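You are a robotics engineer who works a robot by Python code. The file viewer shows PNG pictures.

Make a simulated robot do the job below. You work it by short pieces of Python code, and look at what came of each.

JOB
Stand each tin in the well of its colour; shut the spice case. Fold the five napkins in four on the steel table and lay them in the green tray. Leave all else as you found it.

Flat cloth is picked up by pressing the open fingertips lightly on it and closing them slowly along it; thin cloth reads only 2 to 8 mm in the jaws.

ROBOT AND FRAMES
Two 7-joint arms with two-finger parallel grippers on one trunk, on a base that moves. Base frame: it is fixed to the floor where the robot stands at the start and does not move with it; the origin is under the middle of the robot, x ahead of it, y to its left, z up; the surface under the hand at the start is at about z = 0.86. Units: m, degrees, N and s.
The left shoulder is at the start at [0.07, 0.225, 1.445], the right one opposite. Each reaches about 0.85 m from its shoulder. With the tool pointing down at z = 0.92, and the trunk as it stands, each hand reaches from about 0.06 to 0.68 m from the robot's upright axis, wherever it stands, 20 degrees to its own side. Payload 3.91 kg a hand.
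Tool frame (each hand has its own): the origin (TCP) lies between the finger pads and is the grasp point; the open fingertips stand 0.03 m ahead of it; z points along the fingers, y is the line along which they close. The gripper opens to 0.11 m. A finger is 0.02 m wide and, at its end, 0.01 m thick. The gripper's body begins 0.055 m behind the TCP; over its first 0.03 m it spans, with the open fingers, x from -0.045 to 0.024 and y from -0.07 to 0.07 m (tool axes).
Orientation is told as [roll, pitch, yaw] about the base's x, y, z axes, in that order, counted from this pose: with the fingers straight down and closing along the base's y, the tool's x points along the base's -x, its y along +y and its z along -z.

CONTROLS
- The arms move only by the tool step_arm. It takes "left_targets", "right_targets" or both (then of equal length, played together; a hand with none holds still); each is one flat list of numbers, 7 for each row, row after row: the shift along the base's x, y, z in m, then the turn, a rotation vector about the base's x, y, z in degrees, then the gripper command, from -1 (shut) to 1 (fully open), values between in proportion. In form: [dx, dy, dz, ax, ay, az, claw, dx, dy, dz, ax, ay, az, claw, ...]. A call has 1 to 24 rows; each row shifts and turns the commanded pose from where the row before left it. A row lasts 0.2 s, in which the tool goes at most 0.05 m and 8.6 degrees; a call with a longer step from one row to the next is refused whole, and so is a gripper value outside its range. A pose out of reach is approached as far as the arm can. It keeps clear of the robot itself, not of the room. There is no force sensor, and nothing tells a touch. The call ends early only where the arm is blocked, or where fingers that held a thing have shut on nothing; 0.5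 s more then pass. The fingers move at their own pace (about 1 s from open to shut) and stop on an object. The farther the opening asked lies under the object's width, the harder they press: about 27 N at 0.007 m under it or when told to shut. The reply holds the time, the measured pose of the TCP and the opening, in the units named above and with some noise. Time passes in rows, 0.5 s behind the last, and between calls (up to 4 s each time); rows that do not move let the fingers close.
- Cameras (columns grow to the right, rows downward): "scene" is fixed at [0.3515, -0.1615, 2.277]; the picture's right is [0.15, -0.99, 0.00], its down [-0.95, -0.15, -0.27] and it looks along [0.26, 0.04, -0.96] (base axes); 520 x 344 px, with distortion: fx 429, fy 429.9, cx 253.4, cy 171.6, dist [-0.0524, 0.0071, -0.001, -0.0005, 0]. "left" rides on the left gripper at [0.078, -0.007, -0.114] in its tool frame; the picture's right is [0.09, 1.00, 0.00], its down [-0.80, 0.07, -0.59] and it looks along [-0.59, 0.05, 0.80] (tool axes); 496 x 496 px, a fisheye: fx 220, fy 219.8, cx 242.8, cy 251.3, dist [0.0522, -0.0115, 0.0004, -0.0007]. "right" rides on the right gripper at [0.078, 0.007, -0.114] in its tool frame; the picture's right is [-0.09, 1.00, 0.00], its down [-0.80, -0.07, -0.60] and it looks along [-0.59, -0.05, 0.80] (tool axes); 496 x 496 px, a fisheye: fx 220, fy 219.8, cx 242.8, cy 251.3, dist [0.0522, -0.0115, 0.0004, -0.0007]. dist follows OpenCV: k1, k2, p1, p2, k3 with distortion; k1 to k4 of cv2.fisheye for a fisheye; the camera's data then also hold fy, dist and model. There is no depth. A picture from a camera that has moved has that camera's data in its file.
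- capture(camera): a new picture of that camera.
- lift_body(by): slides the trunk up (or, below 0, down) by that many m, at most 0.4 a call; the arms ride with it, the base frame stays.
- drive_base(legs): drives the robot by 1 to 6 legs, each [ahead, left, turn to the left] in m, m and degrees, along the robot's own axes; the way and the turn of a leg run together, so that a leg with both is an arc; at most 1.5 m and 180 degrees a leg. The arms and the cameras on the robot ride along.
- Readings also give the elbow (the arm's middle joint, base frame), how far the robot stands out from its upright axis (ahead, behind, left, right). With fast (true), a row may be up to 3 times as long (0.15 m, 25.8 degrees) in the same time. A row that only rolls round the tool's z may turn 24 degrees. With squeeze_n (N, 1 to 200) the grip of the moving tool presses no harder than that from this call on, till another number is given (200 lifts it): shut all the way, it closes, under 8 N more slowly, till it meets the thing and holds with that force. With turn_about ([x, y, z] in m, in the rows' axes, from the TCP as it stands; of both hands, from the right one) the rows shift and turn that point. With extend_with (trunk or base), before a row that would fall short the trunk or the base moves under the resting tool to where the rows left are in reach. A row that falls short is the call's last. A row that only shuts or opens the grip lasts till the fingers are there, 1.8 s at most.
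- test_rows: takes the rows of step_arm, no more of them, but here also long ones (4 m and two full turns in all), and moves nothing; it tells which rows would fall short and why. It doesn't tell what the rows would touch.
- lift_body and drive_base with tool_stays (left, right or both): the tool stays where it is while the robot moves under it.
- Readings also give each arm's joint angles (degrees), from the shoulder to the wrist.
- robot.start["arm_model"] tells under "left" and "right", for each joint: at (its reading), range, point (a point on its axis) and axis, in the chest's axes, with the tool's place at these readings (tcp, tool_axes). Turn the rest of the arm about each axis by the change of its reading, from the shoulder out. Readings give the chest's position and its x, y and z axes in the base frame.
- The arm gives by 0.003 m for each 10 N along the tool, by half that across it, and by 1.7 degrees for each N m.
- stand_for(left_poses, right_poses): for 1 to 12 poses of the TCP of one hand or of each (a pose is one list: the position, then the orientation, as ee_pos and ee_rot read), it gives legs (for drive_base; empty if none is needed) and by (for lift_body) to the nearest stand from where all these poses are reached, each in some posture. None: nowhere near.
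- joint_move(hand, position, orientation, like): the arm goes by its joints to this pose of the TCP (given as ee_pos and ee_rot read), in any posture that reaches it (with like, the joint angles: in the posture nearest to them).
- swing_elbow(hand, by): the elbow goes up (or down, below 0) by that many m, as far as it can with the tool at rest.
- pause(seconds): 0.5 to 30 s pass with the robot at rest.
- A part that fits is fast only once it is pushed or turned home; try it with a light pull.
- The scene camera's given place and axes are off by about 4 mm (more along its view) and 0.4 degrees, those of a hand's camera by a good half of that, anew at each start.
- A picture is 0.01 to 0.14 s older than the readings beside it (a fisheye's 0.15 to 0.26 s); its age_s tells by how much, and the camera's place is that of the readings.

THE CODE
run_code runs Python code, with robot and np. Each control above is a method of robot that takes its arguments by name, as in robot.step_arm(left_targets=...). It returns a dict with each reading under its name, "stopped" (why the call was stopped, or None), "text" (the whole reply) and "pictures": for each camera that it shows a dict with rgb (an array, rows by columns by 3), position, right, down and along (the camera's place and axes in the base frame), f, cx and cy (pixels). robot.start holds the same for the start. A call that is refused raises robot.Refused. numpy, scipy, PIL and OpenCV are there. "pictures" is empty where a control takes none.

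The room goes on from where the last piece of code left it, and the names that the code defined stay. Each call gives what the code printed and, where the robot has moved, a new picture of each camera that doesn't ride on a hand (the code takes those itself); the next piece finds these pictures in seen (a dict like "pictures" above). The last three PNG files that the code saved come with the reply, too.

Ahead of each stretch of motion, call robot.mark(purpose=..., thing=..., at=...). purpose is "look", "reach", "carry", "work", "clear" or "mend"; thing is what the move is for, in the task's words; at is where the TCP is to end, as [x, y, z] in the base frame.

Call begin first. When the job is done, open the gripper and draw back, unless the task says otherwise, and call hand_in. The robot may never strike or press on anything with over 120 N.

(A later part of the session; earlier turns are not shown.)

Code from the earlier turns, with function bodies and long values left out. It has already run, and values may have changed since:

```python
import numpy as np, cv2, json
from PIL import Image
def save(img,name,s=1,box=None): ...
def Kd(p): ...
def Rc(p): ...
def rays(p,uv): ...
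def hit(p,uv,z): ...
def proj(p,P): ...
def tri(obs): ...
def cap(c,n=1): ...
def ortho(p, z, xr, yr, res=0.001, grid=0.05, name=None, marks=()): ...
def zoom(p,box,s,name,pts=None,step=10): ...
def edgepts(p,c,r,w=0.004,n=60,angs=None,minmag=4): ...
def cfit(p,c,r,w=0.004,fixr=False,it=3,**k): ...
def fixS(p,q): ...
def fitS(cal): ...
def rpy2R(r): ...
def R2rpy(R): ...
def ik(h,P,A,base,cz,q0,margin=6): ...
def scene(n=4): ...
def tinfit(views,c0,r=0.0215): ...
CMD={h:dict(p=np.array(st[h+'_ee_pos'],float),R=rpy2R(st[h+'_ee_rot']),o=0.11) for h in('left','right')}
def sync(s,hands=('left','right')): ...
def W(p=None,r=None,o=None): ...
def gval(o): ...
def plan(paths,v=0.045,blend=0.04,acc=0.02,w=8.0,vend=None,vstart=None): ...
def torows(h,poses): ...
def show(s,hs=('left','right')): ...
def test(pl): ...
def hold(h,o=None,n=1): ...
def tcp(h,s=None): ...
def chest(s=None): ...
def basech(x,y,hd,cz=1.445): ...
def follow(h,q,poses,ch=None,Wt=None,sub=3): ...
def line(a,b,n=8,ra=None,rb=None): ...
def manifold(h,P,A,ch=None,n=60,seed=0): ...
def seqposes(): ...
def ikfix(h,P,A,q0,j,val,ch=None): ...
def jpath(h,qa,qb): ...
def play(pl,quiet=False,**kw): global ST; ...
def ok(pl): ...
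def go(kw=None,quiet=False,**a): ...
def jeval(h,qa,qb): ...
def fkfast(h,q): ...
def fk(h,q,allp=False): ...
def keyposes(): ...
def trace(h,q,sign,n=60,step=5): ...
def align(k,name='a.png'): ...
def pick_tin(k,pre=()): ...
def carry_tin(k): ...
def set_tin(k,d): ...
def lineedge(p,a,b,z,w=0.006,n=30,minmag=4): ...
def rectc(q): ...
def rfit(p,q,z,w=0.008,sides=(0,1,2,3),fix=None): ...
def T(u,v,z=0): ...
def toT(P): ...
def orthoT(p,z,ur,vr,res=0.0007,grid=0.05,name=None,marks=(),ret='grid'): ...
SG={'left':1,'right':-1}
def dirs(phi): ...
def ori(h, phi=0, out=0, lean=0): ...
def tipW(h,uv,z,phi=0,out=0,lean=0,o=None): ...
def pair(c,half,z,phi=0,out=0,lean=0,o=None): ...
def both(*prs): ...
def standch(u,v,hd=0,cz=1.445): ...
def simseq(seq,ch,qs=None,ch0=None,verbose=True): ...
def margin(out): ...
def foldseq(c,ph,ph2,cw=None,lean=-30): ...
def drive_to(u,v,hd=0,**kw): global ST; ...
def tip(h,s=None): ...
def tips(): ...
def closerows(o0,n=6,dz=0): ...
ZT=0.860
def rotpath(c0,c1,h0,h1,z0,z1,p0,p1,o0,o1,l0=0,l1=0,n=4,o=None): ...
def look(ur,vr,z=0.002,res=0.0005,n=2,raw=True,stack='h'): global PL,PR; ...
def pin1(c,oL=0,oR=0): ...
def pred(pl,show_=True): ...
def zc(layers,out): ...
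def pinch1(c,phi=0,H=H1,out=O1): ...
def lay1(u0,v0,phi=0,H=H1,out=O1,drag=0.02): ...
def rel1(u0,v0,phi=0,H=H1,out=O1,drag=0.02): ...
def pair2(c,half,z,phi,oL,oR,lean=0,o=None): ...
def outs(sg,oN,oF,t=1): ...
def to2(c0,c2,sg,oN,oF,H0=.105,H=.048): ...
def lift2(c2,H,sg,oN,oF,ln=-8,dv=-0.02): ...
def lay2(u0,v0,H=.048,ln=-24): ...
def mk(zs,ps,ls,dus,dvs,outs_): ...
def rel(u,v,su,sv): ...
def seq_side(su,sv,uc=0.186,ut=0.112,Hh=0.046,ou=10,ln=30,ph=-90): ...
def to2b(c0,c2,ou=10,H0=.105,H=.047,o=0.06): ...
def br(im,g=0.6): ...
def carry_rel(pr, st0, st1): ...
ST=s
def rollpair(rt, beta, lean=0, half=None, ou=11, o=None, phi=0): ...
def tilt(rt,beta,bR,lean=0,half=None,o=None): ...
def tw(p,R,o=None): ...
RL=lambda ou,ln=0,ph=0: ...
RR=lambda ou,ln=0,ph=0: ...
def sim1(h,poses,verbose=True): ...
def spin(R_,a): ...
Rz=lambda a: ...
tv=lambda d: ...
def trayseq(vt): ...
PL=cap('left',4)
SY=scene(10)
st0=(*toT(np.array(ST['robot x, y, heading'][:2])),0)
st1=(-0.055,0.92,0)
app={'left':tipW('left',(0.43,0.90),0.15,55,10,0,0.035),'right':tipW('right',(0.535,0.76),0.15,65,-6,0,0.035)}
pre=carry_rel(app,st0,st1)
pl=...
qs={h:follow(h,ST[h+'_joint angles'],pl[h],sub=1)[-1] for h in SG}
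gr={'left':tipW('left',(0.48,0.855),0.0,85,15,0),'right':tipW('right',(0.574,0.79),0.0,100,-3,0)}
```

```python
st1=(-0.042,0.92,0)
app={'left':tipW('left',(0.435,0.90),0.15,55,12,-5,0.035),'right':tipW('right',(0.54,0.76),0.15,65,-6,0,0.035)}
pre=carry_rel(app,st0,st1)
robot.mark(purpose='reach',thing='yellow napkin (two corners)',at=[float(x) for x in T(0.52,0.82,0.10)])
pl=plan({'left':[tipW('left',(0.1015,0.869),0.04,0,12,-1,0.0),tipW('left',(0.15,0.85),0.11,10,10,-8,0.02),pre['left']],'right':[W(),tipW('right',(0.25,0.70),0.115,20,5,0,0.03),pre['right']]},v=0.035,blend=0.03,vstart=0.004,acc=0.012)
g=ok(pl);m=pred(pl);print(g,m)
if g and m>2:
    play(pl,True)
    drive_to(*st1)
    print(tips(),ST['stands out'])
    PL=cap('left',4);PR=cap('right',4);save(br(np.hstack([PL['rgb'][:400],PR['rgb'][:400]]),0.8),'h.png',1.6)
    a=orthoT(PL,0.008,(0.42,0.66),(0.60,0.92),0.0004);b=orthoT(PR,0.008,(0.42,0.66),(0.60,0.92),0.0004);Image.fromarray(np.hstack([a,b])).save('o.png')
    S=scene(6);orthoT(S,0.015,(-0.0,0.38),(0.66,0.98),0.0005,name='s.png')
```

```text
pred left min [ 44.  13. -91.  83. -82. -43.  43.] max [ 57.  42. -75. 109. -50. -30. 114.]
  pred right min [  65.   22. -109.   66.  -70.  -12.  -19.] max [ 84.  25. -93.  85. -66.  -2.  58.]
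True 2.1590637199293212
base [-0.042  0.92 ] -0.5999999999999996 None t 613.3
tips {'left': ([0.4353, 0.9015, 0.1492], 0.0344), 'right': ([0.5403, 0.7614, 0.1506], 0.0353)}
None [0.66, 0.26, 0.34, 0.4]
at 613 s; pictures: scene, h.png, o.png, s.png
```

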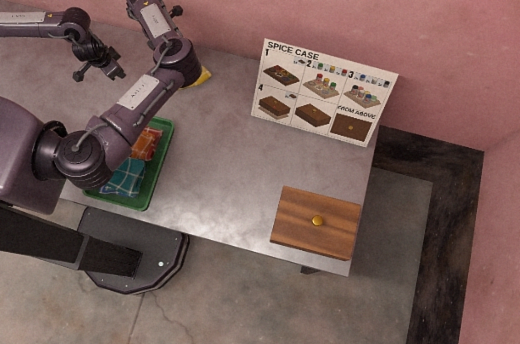

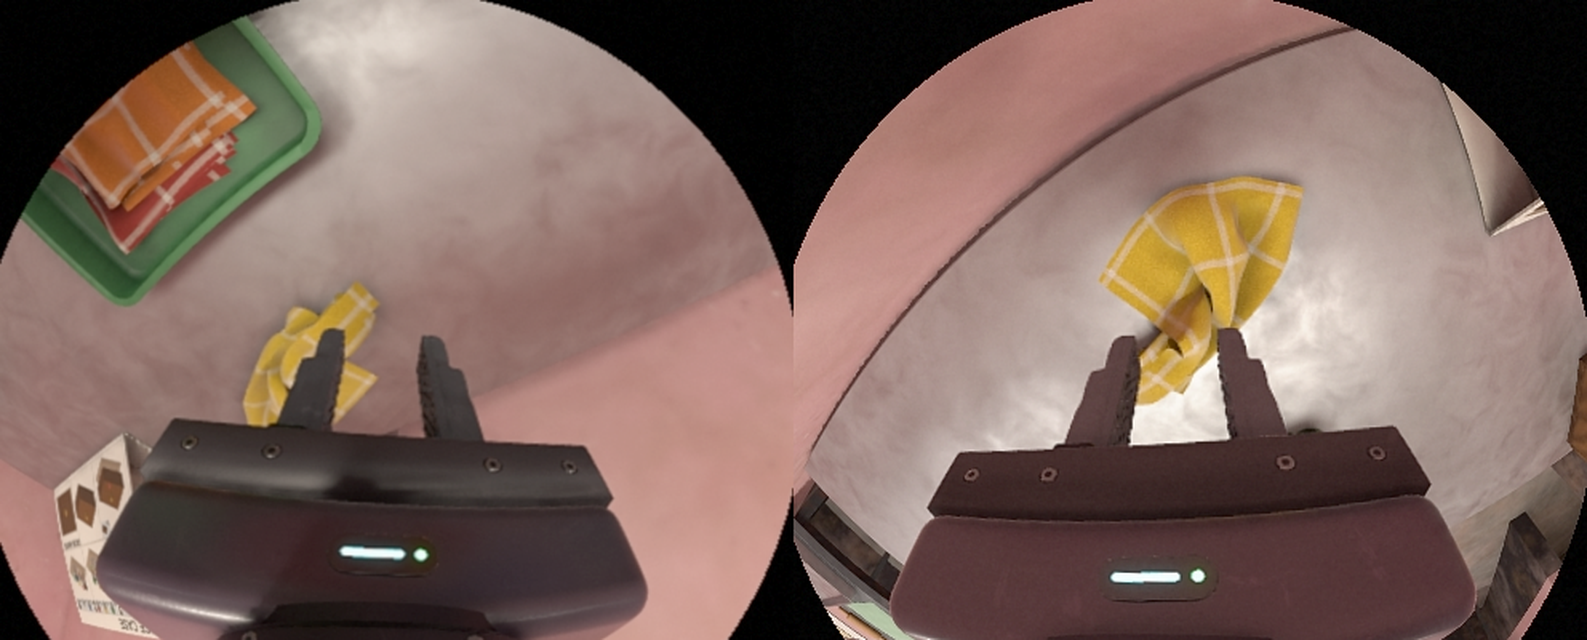

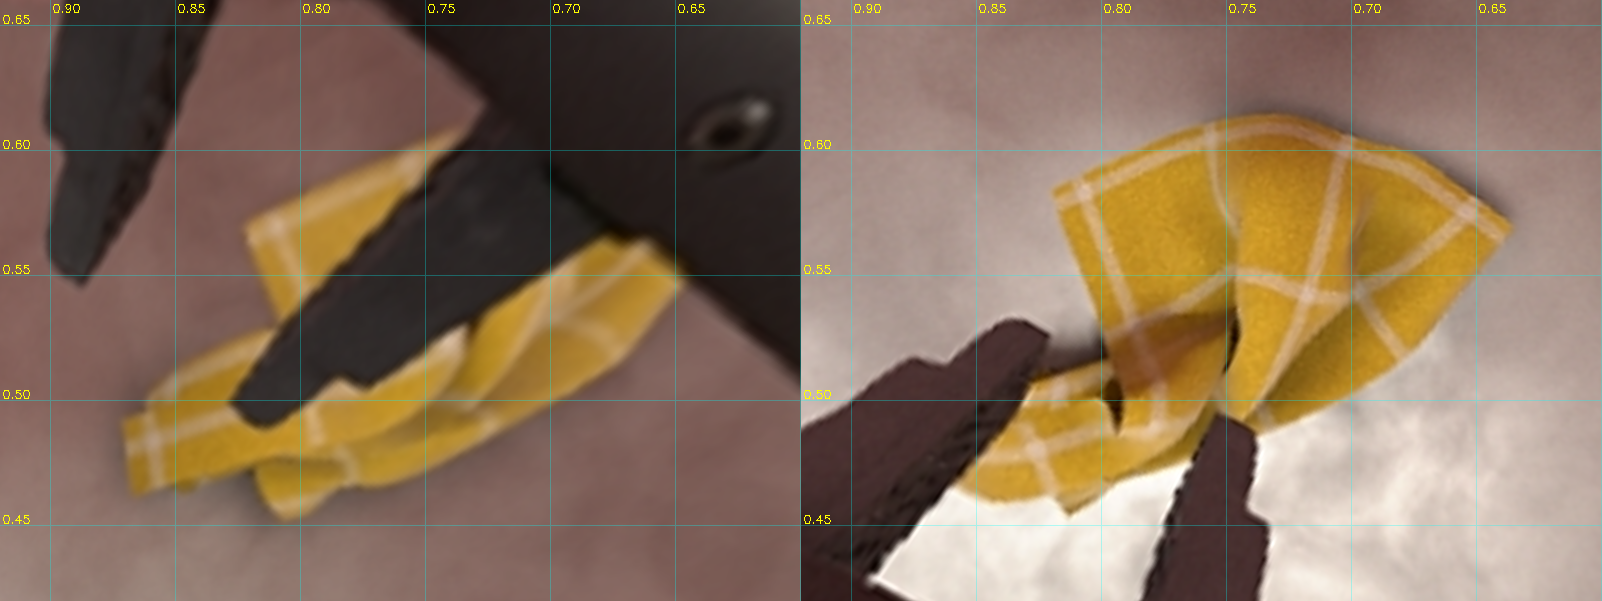

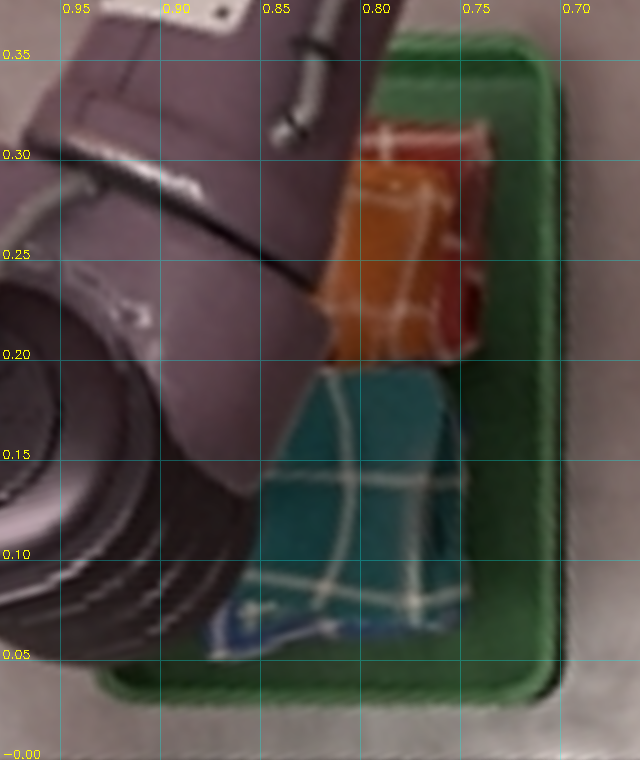

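```python
PL=cap('left',8);PR=cap('right',8);PL0,PR0=PL,PR
Image.fromarray(zoom(PL,(145,165,250,275),9,None)).save('h.png')
Image.fromarray(zoom(PR,(185,100,325,260),7,None)).save('o.png')
Image.fromarray(zoom(SY,(135,50,220,100),13,None)).save('s.png')
```

```text
at 613 s; pictures: h.png, o.png, s.png
```

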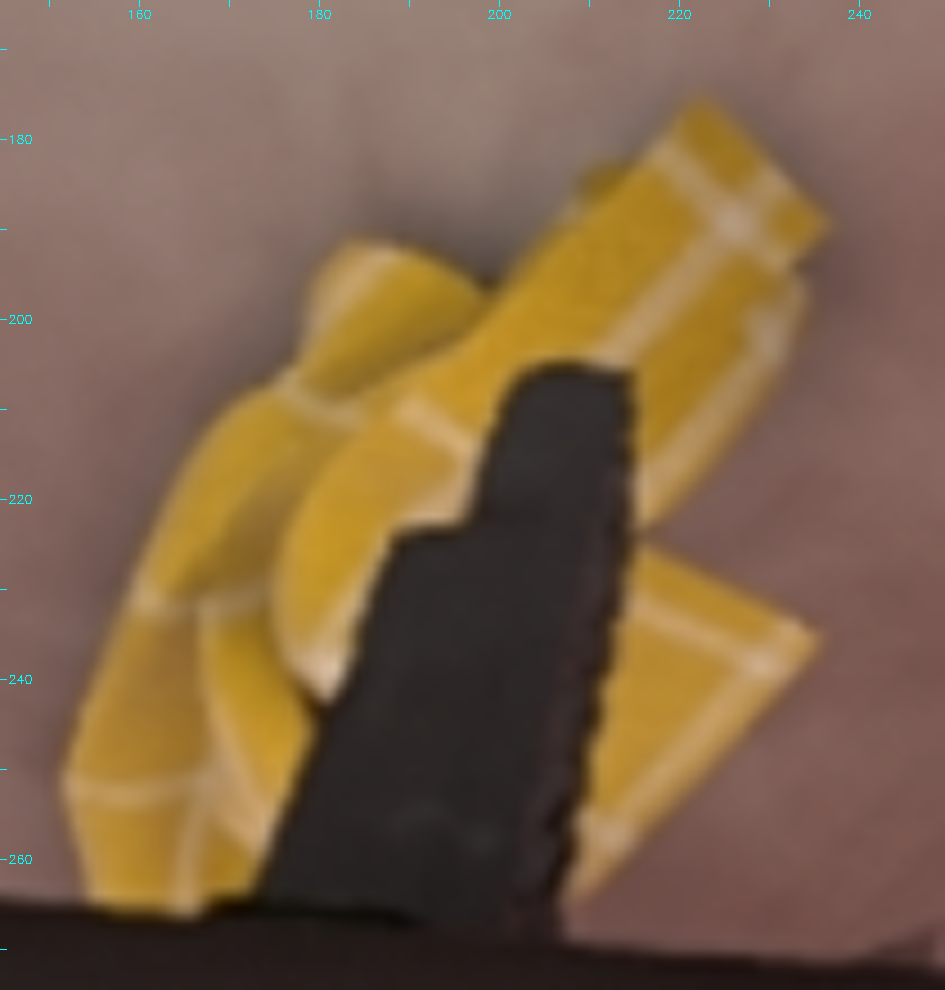

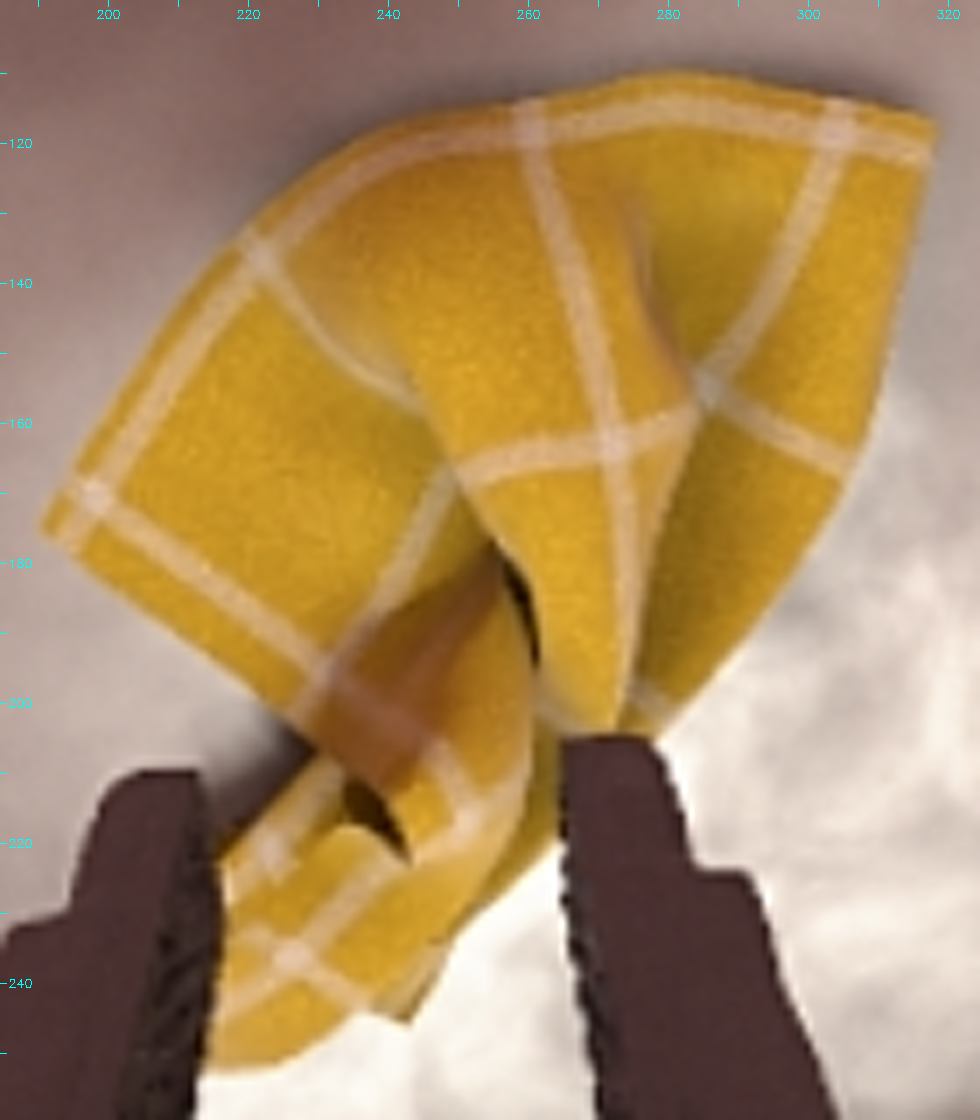

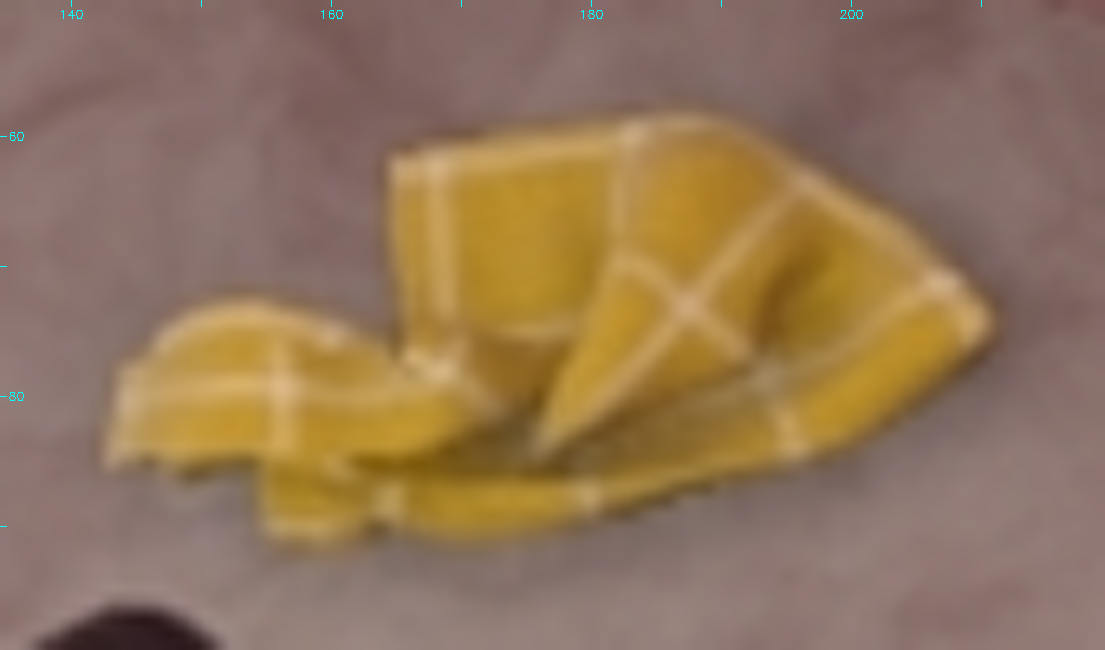

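```python
P3={'A cross':[(PL,(229,238.5)),(PR,(198,170)),(SY,(168.2,62.3))],
'A corner':[(PL,(236.3,235)),(PR,(189.5,175.5)),(SY,(164.3,61.6))],
'A2 cross':[(PL,(212,257.5)),(PR,(222,137)),(SY,(183,60))],
'B cross':[(PL,(226,189)),(SY,(144.8,80.3))],
'B corner':[(PL,(237,189)),(SY,(143.5,77.5))],
'B fold':[(PL,(222.5,175)),(SY,(142.6,85.5))],
'4th cross':[(PR,(226,236.5)),(SY,(156.3,79))],
'3rd cross':[(PR,(251,216)),(SY,(168.5,78)),(PL,(180.5,239.5))],
'low cross':[(PR,(223,221.5)),(SY,(160,75.5))],
'near tip':[(PR,(243,246)),(SY,(154.7,91)),(PL,(182,191))]}
for k,o in P3.items():
    X,res=tri(o);print(k,toT(X).round(4),np.array(res).tolist())
```

```text
A cross [ 0.5823  0.8057 -0.0013] [[2.2, 1.1], [2.6, -0.6], [-0.3, 0.5]]
A corner [ 0.5822  0.8208 -0.002 ] [[2.0, 1.0], [2.4, -0.4], [-0.2, 0.4]]
A2 cross [0.603  0.7536 0.0038] [[2.1, 0.9], [2.7, -0.5], [-0.3, 0.6]]
B cross [0.4844 0.8598 0.0106] [[1.0, 1.3], [-0.0, 0.7]]
B corner [0.4968 0.8708 0.0036] [[1.0, 1.3], [-0.0, 0.7]]
B fold [0.467  0.8649 0.0007] [[0.8, 1.2], [-0.1, 0.5]]
4th cross [0.4916 0.8148 0.0365] [[1.4, -1.1], [-0.7, -0.2]]
3rd cross [0.5016 0.7692 0.0445] [[2.7, -0.1], [-0.3, 0.3], [2.3, 0.6]]
low cross [0.5106 0.8082 0.0311] [[1.4, -1.1], [-0.6, -0.2]]
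near tip [0.453  0.8101 0.0123] [[1.8, 0.9], [0.1, 0.6], [3.2, 1.3]]
at 613 s; pictures: none, as the robot has not moved
```

```python
s=robot.lift_body(by=-0.085);ST=s;sync(s);print(tips(),s['stopped'],s['chest position'])
pa={'left':[tipW('left',(0.478,0.868),0.052,84,14,0,0.03)],'right':[tipW('right',(0.575,0.793),0.045,104,-3,0,0.028)]}
pl=plan(pa,v=0.03);g=ok(pl);m=pred(pl);print(g,m)
if g and m>2:
    play(pl)
    PL=cap('left',6);PR=cap('right',6)
    Image.fromarray(np.hstack([zoom(PL,(160,150,320,280),5,None),zoom(PR,(160,150,320,280),5,None)])).save('h.png')
    a=orthoT(PL,0.008,(0.43,0.56),(0.78,0.92),0.0002,grid=0.02,marks=[tip('left')]);b=orthoT(PR,0.001,(0.50,0.63),(0.72,0.86),0.0002,grid=0.02,marks=[tip('right')]);Image.fromarray(np.hstack([a[:640],b[:640]])).save('o.png')
```

```text
tips {'left': ([0.4344, 0.9012, 0.0651], 0.0344), 'right': ([0.5398, 0.7606, 0.0666], 0.0353)}
None None [0.5019, 0.437, 1.3598]
  pred left min [ 66.   4. -90.  68. -74. -34. 124.] max [ 68.  13. -86.  83. -72. -31. 141.]
  pred right min [  83.    8. -119.   45.  -66.   -2.  -61.] max [  84.   21. -109.   65.  -61.   14.  -24.]
True 9.978907516400369
rows 6 t 617.1
  left pos [0.9999, 0.3333, 0.94] rot [-0.1, -13.9, -12.5] open 0.0313 err mm [ 1.  -0.5 -1.1] q [65.4, 4.6, -85.6, 68.8, -72.8, -34.9, 140.6]
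  right pos [1.0928, 0.248, 0.9332] rot [0.2, 2.9, -172.3] open 0.0283 err mm [ 0.1  1.  -1.8] q [83.5, 9.2, -117.5, 48.2, -61.1, 11.6, -59.8]
at 617 s; pictures: scene, h.png, o.png
```

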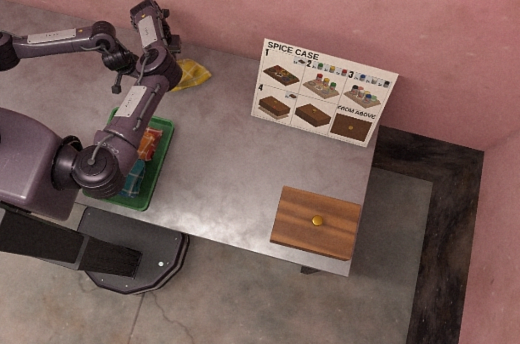

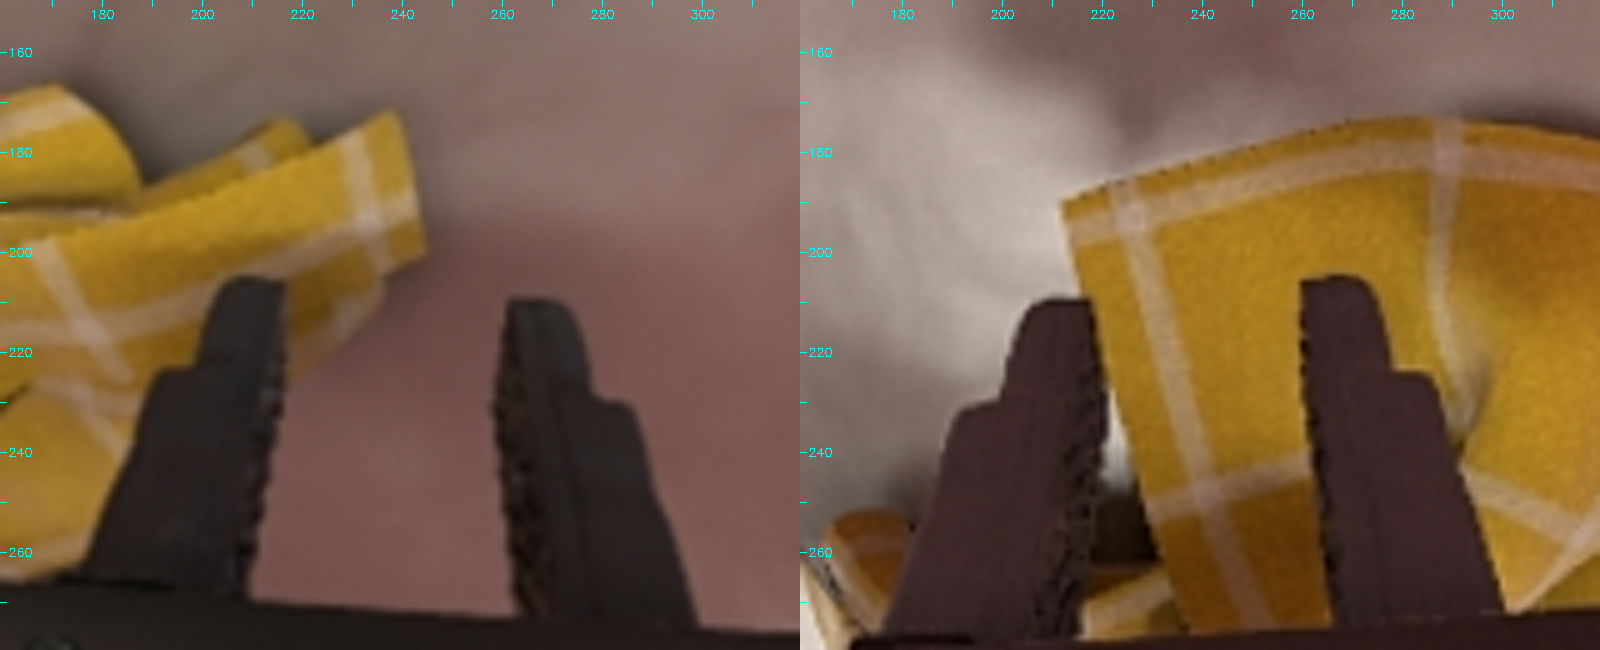

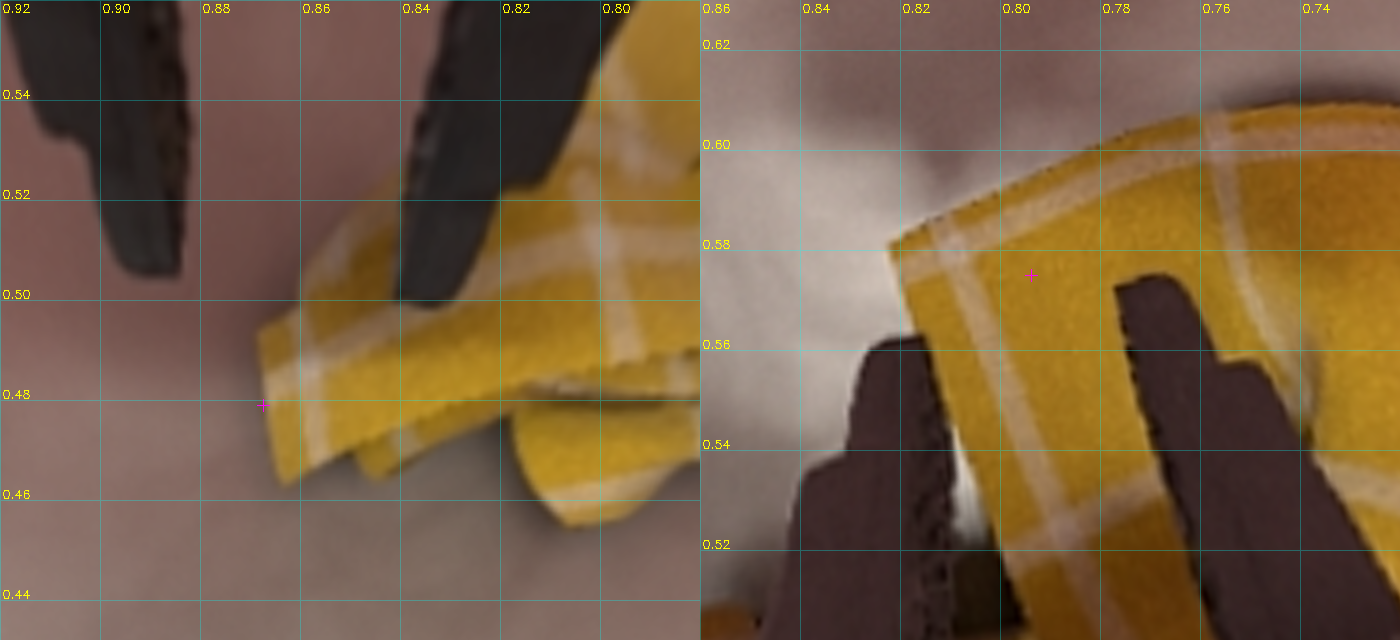

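```python
pa={'left':[tipW('left',(0.486,0.858),0.03,92,12,4,0.027),tipW('left',(0.486,0.8575),0.010,92,12,4,0.027)],'right':[tipW('right',(0.574,0.7945),0.025,109,-2,0,0.028),tipW('right',(0.574,0.7945),0.007,109,-2,0,0.028)]}
pl=plan(pa,v=0.015,blend=0.01);g=ok(pl);m=pred(pl);print(g,m)
if g and m>2:
    play(pl)
    print(tips())
    PL=cap('left',6);PR=cap('right',6)
    Image.fromarray(br(np.hstack([zoom(PL,(160,150,320,280),5,None),zoom(PR,(160,150,320,280),5,None)]),0.75)).save('h.png')
```

```text
pred left min [ 62.   2. -86.  58. -71. -34. 139.] max [ 64.   4. -84.  65. -65. -33. 142.]
  pred right min [  78.    3. -122.   35.  -60.   14.  -67.] max [  82.    7. -119.   43.  -58.   18.  -63.]
True 13.39148424351751
rows 4 t 618.5
  left pos [1.007, 0.3233, 0.8986] rot [-4.0, -12.0, -3.5] open 0.0274 err mm [ 0.3 -0.2 -0.7] q [61.2, 2.0, -85.2, 59.6, -65.2, -33.8, 139.8]
  right pos [1.0932, 0.2491, 0.8958] rot [0.0, 1.9, -167.4] open 0.0283 err mm [ 0.8  0.5 -1.2] q [78.7, 3.9, -121.5, 38.1, -58.1, 16.1, -66.5]
tips {'left': ([0.4863, 0.8574, 0.0093], 0.0274), 'right': ([0.5747, 0.795, 0.0058], 0.0283)}
None
at 619 s; pictures: scene, h.png
```

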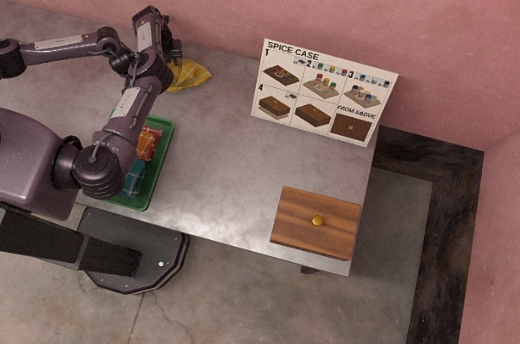

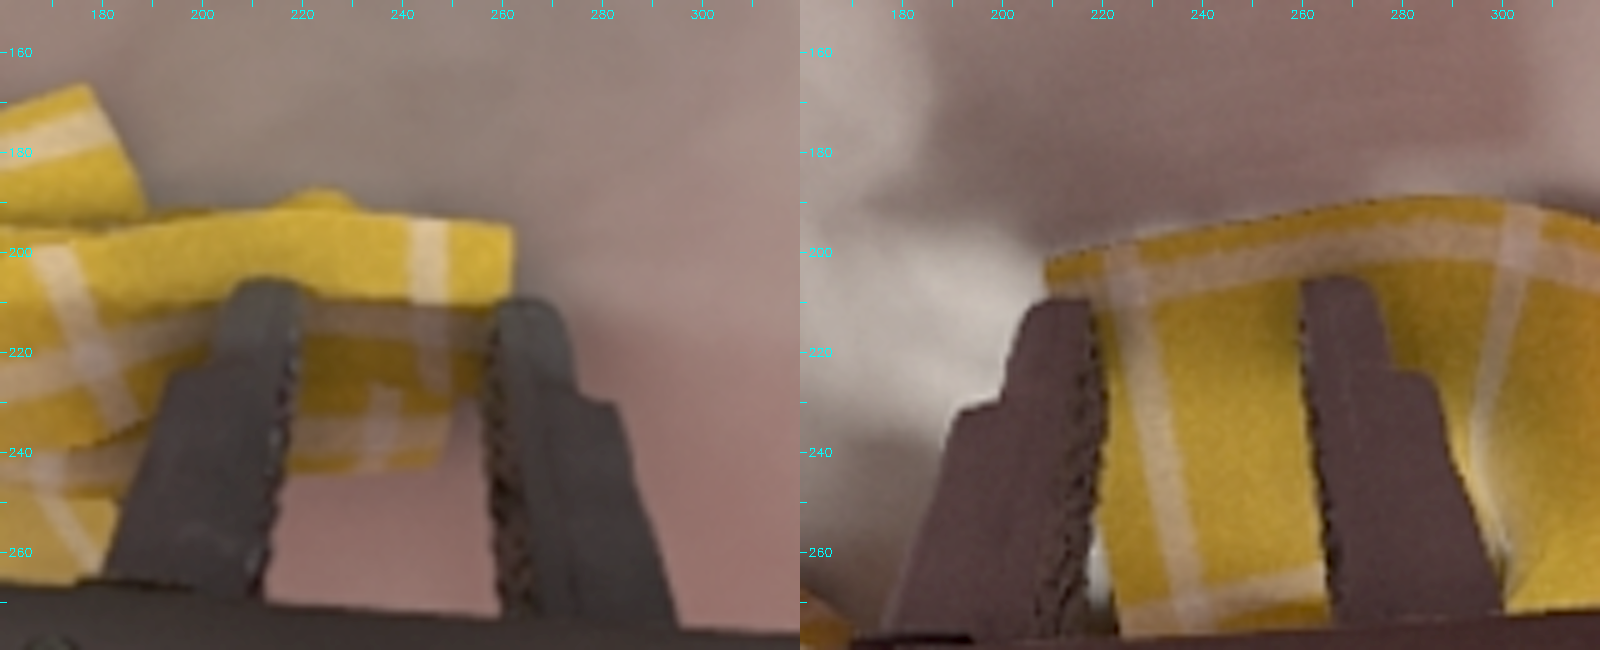

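```python
go(left=[tipW('left',(0.486,0.856),0.0025,92,12,3,0.027)],right=[tipW('right',(0.574,0.7945),-0.0004,109,-2,0,0.028)],v=0.006,quiet=True)
print(tips())
play(closerows(0.027,3),True,squeeze_n=25)
print(tips())
PL=cap('left',4);PR=cap('right',4)
Image.fromarray(br(np.hstack([zoom(PL,(160,150,320,280),5,None),zoom(PR,(160,150,320,280),5,None)]),0.75)).save('h.png')
```

```text
tips {'left': ([0.4863, 0.8556, 0.0048], 0.0274), 'right': ([0.5749, 0.7955, 0.0016], 0.0283)}
None
tips {'left': ([0.4864, 0.8547, 0.0049], 0.0054), 'right': ([0.5748, 0.7952, 0.0017], 0.0)}
None
at 626 s; pictures: scene, h.png
```

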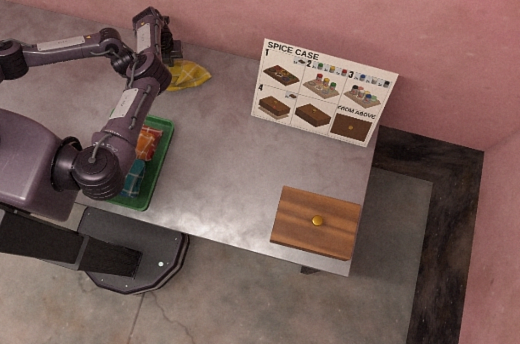

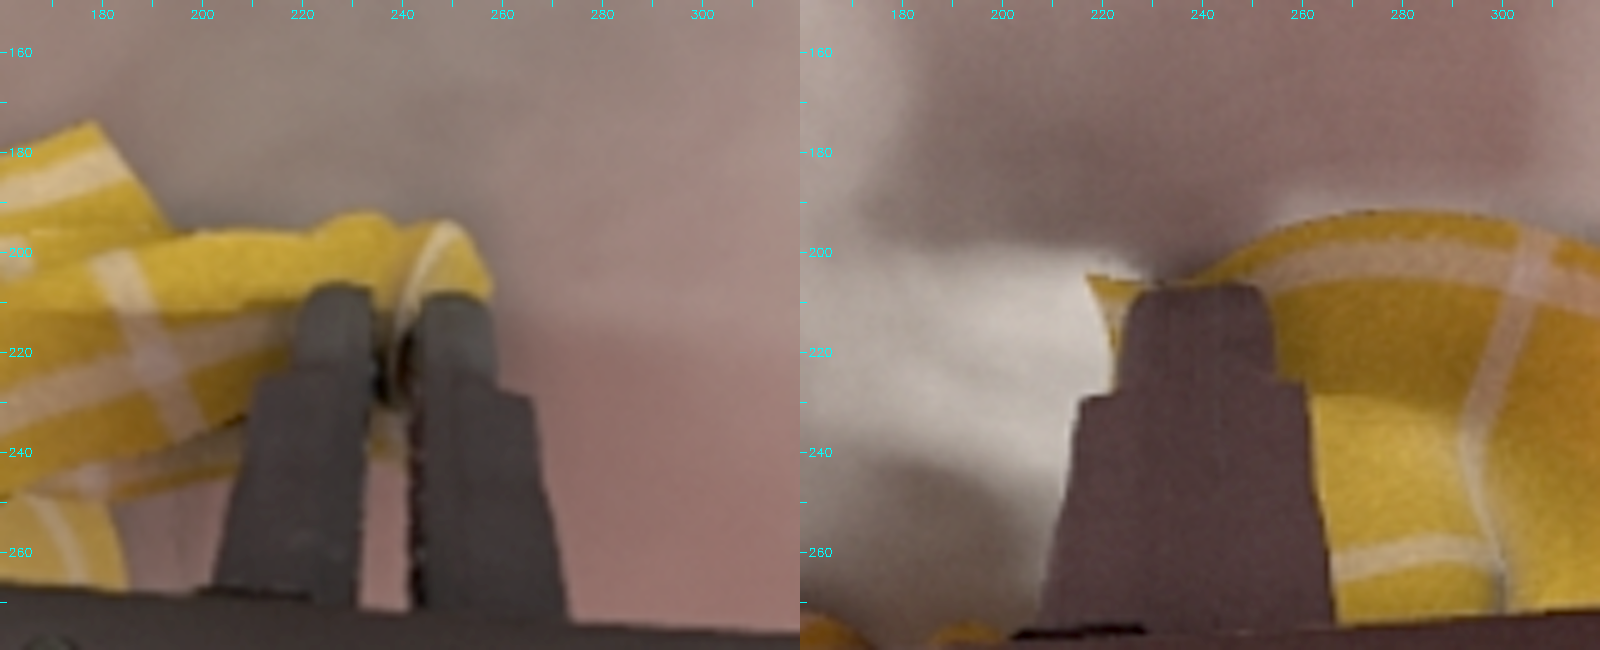

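```python
robot.mark(purpose='mend',thing='yellow napkin (far corner, pinch again)',at=[float(x) for x in T(0.576,0.783,0.03)])
go(right=[tipW('right',(0.574,0.7945),0.014,109,-2,0,0.0),tipW('right',(0.5765,0.784),0.016,109,-2,0,0.044)],v=0.01,blend=0.004,quiet=True)
play({'right':hold('right',0.044,1)},True)
PR=cap('right',4)
Image.fromarray(br(orthoT(PR,0.001,(0.52,0.63),(0.72,0.85),0.0002,grid=0.01,marks=[tip('right')]),0.8)).save('o.png');print(tips())
```

```text
tips {'left': ([0.4866, 0.8544, 0.0049], 0.0054), 'right': ([0.5771, 0.7846, 0.0144], 0.0436)}
None
at 627 s; pictures: scene, o.png
```

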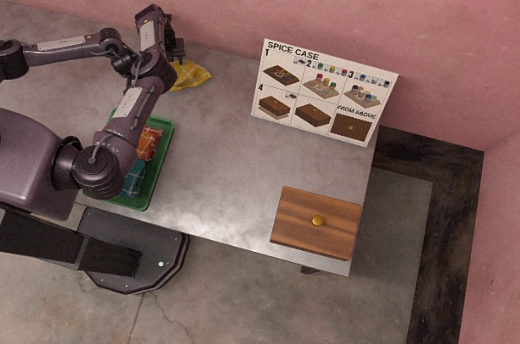

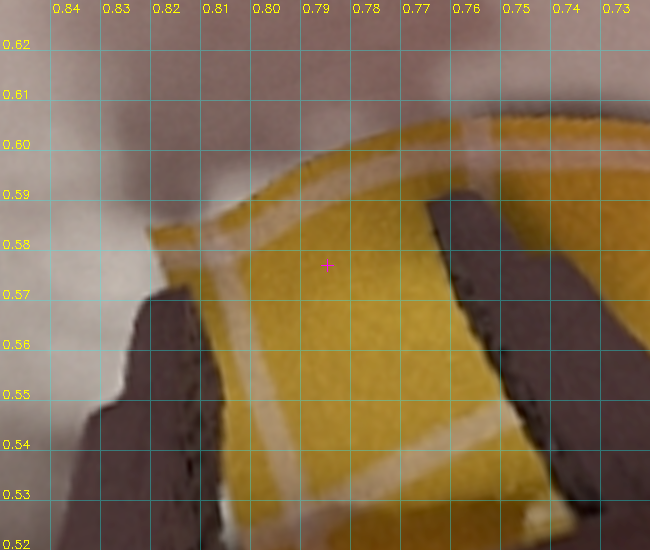

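```python
go(right=[tipW('right',(0.579,0.7825),0.006,109,-1,0,0.044),tipW('right',(0.579,0.7825),-0.0014,109,-1,0,0.044)],v=0.008,blend=0.003,quiet=True)
print(tips(),ST['right_ee_rot'])
c_=CMD['right'];play({'right':[(c_['p'],c_['R'],o) for o in (0.039,0.034,0.029)]},True)
PR=cap('right',3);a=zoom(PR,(160,150,320,280),5,None)
Image.fromarray(br(a,0.75)).save('h.png');print(tips())
```

```text
tips {'left': ([0.4861, 0.8547, 0.0049], 0.0054), 'right': ([0.5805, 0.7832, 0.0014], 0.0436)}
None [-0.1, 1.1, -167.3]
tips {'left': ([0.4862, 0.8546, 0.0049], 0.0054), 'right': ([0.5806, 0.784, 0.0014], 0.0281)}
None
at 630 s; pictures: scene, h.png
```

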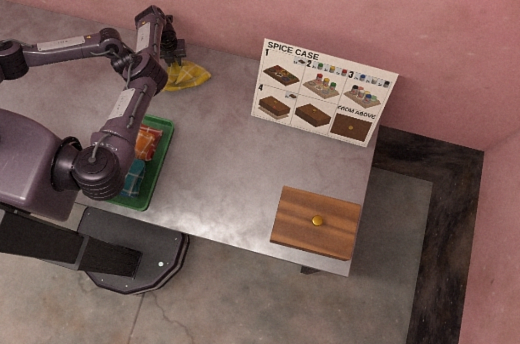

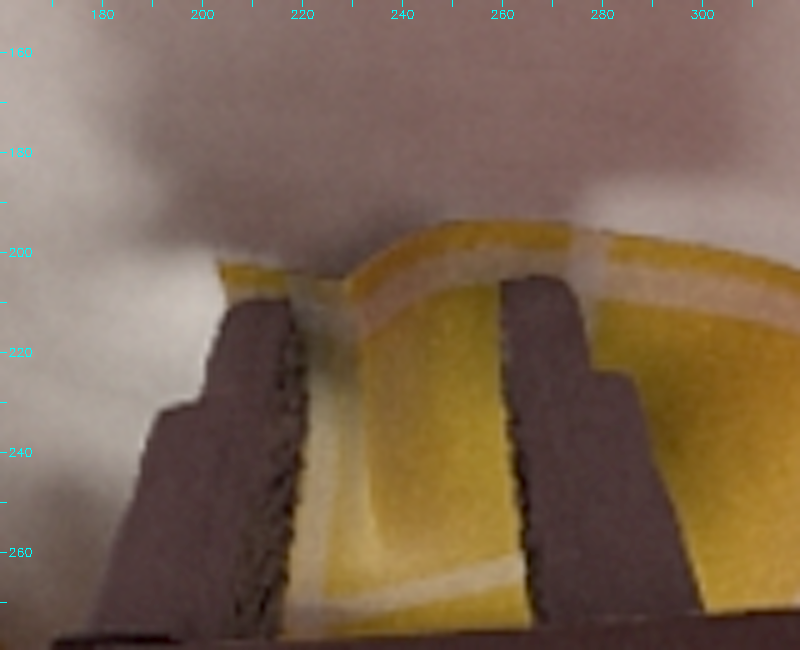

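```python
c_=CMD['right'];play({'right':[(c_['p'],c_['R'],o) for o in (0.024,0.019,0.014,0.0)]},True)
print(tips())
if ST['right_opening']>0.001:
    robot.mark(purpose='work',thing='yellow napkin (lift and spread)',at=[float(x) for x in T(0.45,0.9,0.3)])
    go(left=[tipW('left',(0.482,0.86),0.045,88,12,0)],right=[tipW('right',(0.574,0.778),0.045,100,-2,0)],v=0.015,vstart=0.002,acc=0.008,quiet=True)
    print(tips())
PL=cap('left',3);PR=cap('right',3)
Image.fromarray(br(np.hstack([zoom(PL,(110,130,310,290),4,None),zoom(PR,(160,130,360,290),4,None)]),0.75)).save('h.png')
```

```text
tips {'left': ([0.4862, 0.8547, 0.0049], 0.0054), 'right': ([0.5804, 0.7843, 0.0014], 0.0038)}
None
tips {'left': ([0.4832, 0.8596, 0.045], 0.002), 'right': ([0.5743, 0.7784, 0.0435], 0.0022)}
None
at 638 s; pictures: scene, h.png
```

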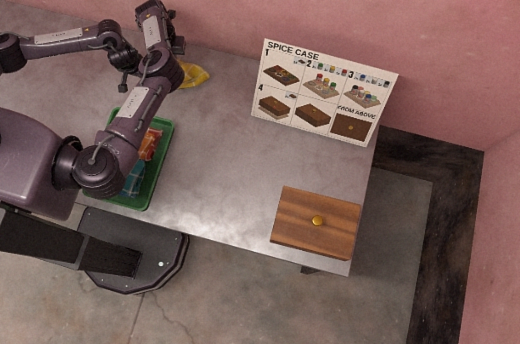

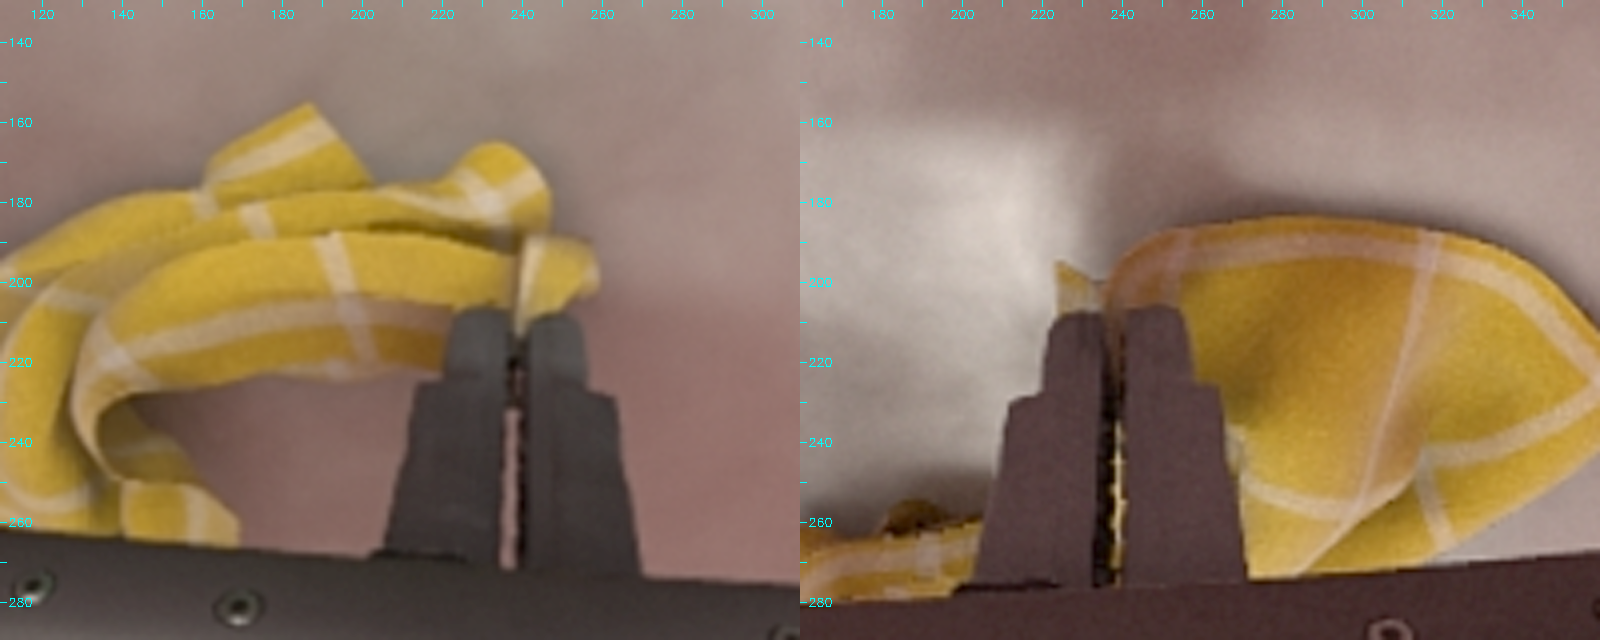

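```python
s=robot.lift_body(by=0.085);ST=s;sync(s);print(tips(),s['stopped'],s['chest position'])
pa={'left':[tipW('left',(0.465,0.94),0.21,84,14,0),tipW('left',(0.455,1.03),0.285,76,16,-3)],'right':[tipW('right',(0.53,0.795),0.21,58,0,-6),tipW('right',(0.465,0.835),0.285,8,2,-14)]}
pl=plan(pa,v=0.028,blend=0.04,vstart=0.004,acc=0.01);g=ok(pl);m=pred(pl);print(g,m,len(pl['left']))
PL=cap('left',2);PR=cap('right',2);save(br(np.hstack([PL['rgb'][:400],PR['rgb'][:400]]),0.8),'h.png',1.6)
```

```text
tips {'left': ([0.4832, 0.8596, 0.1282], 0.002), 'right': ([0.5747, 0.7787, 0.1274], 0.0022)}
None None [0.5032, 0.4368, 1.443]
  pred left min [ 66.   1. -85.  62. -94. -33. 143.] max [ 75.  36. -73. 106. -74. -25. 149.]
  pred right min [  83.   10. -117.   46.  -82.  -14.  -56.] max [ 87.  33. -88. 102. -63.  13.  60.]
True -9.54130929943608 15
at 640 s; pictures: scene, h.png
```

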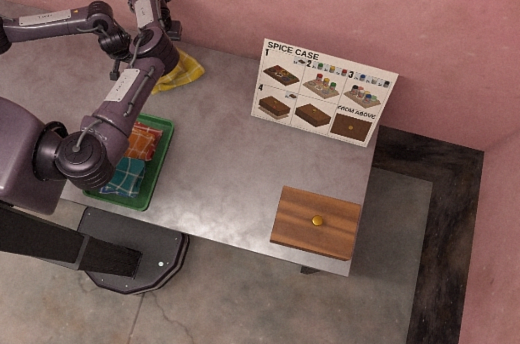

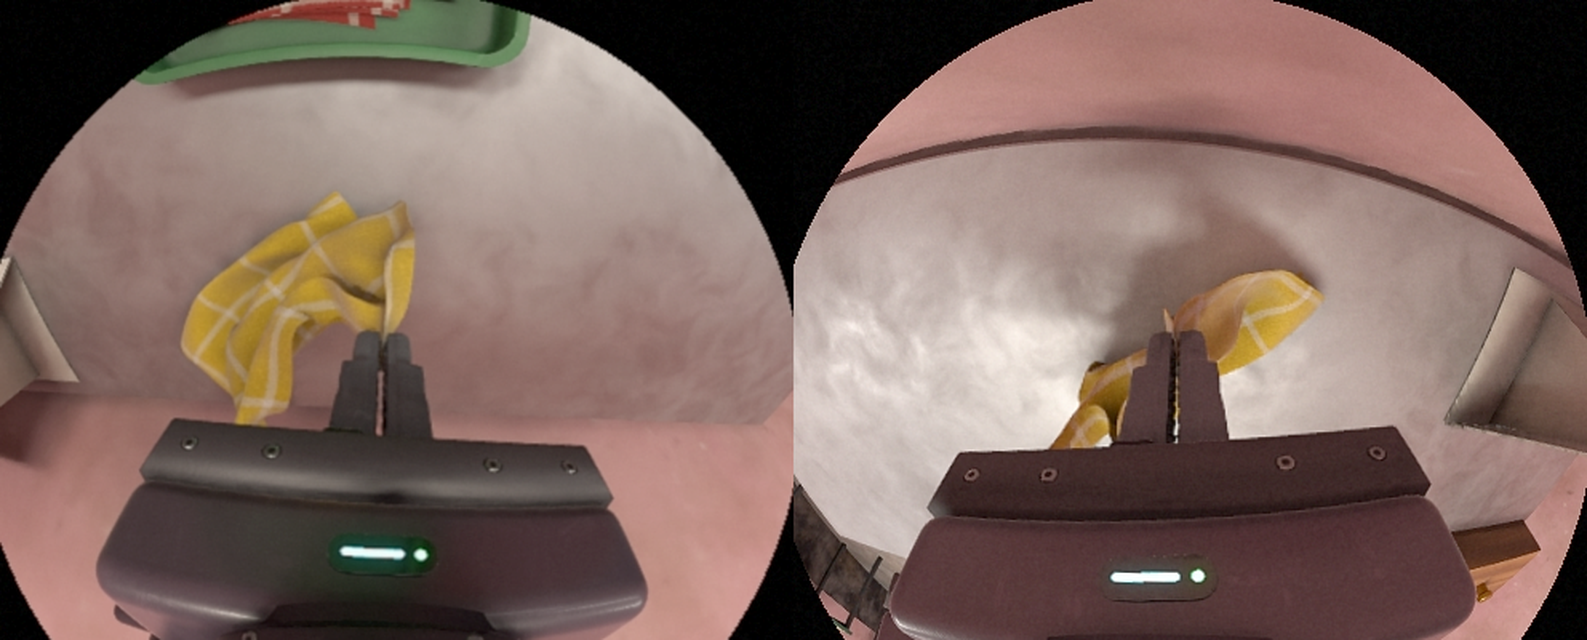

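```python
for (ol,ll,pl_) in [(24,10,70),(22,14,60),(26,6,55)]:
    pa={'left':[tipW('left',(0.465,0.94),0.205,80,ol-4,ll*0.7),tipW('left',(0.455,1.03),0.275,pl_,ol,ll)],'right':[tipW('right',(0.53,0.795),0.205,58,0,-8),tipW('right',(0.465,0.835),0.275,8,4,-20)]}
    pl=plan(pa,v=0.028,blend=0.04,vstart=0.004,acc=0.01);m=pred(pl);print(ol,ll,pl_,m,len(pl['left']))
```

```text
pred left min [ 66.   2. -85.  63. -74. -34. 126.] max [ 69.  52. -73. 114. -70. -19. 143.]
  pred right min [  83.   10. -117.   46.  -76.  -21.  -56.] max [ 85.  37. -88. 108. -63.  13.  59.]
24 10 70 7.725612254245476 15
  pred left min [ 66.   2. -85.  63. -73. -33. 113.] max [ 68.  52. -71. 109. -69.  -8. 143.]
  pred right min [  83.   10. -117.   46.  -76.  -21.  -56.] max [ 85.  37. -88. 108. -63.  13.  59.]
22 14 60 7.725612254245476 15
  pred left min [ 66.   2. -86.  63. -74. -36. 109.] max [ 70.  54. -75. 114. -67. -15. 144.]
  pred right min [  83.   10. -117.   46.  -76.  -21.  -56.] max [ 85.  37. -88. 108. -63.  13.  59.]
26 6 55 7.725612254245476 15
at 640 s; pictures: none, as the robot has not moved
```

```python
pa={'left':[tipW('left',(0.465,0.94),0.205,80,20,7),tipW('left',(0.455,1.025),0.275,66,24,10)],'right':[tipW('right',(0.53,0.795),0.205,58,0,-8),tipW('right',(0.465,0.835),0.275,8,4,-20)]}
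pl=plan(pa,v=0.028,blend=0.04,vstart=0.004,acc=0.01)
if ok(pl):
    play(pl)
    print(tips())
    robot.pause(seconds=0.5)
    PL=cap('left',2);PR=cap('right',2);save(br(np.hstack([PL['rgb'][:400],PR['rgb'][:400]]),0.8),'h.png',1.6)
    S=scene(4);zoom(S,(30,0,190,110),7,'s.png')
```

```text
rows 15 t 644.0
  left pos [0.9909, 0.5014, 1.163] rot [-11.1, -23.7, -25.7] open 0.002 err mm [-1.   0.3  1. ] q [68.1, 51.6, -71.8, 114.6, -69.9, -17.8, 122.8]
  right pos [0.9793, 0.2992, 1.1647] rot [-20.0, -3.5, 93.4] open 0.0022 err mm [0.  0.7 1.6] q [90.5, 36.8, -95.7, 109.6, -72.1, -17.8, 61.4]
tips {'left': ([0.454, 1.0251, 0.276], 0.002), 'right': ([0.4649, 0.8356, 0.2766], 0.0022)}
None
at 645 s; pictures: scene, h.png, s.png
```

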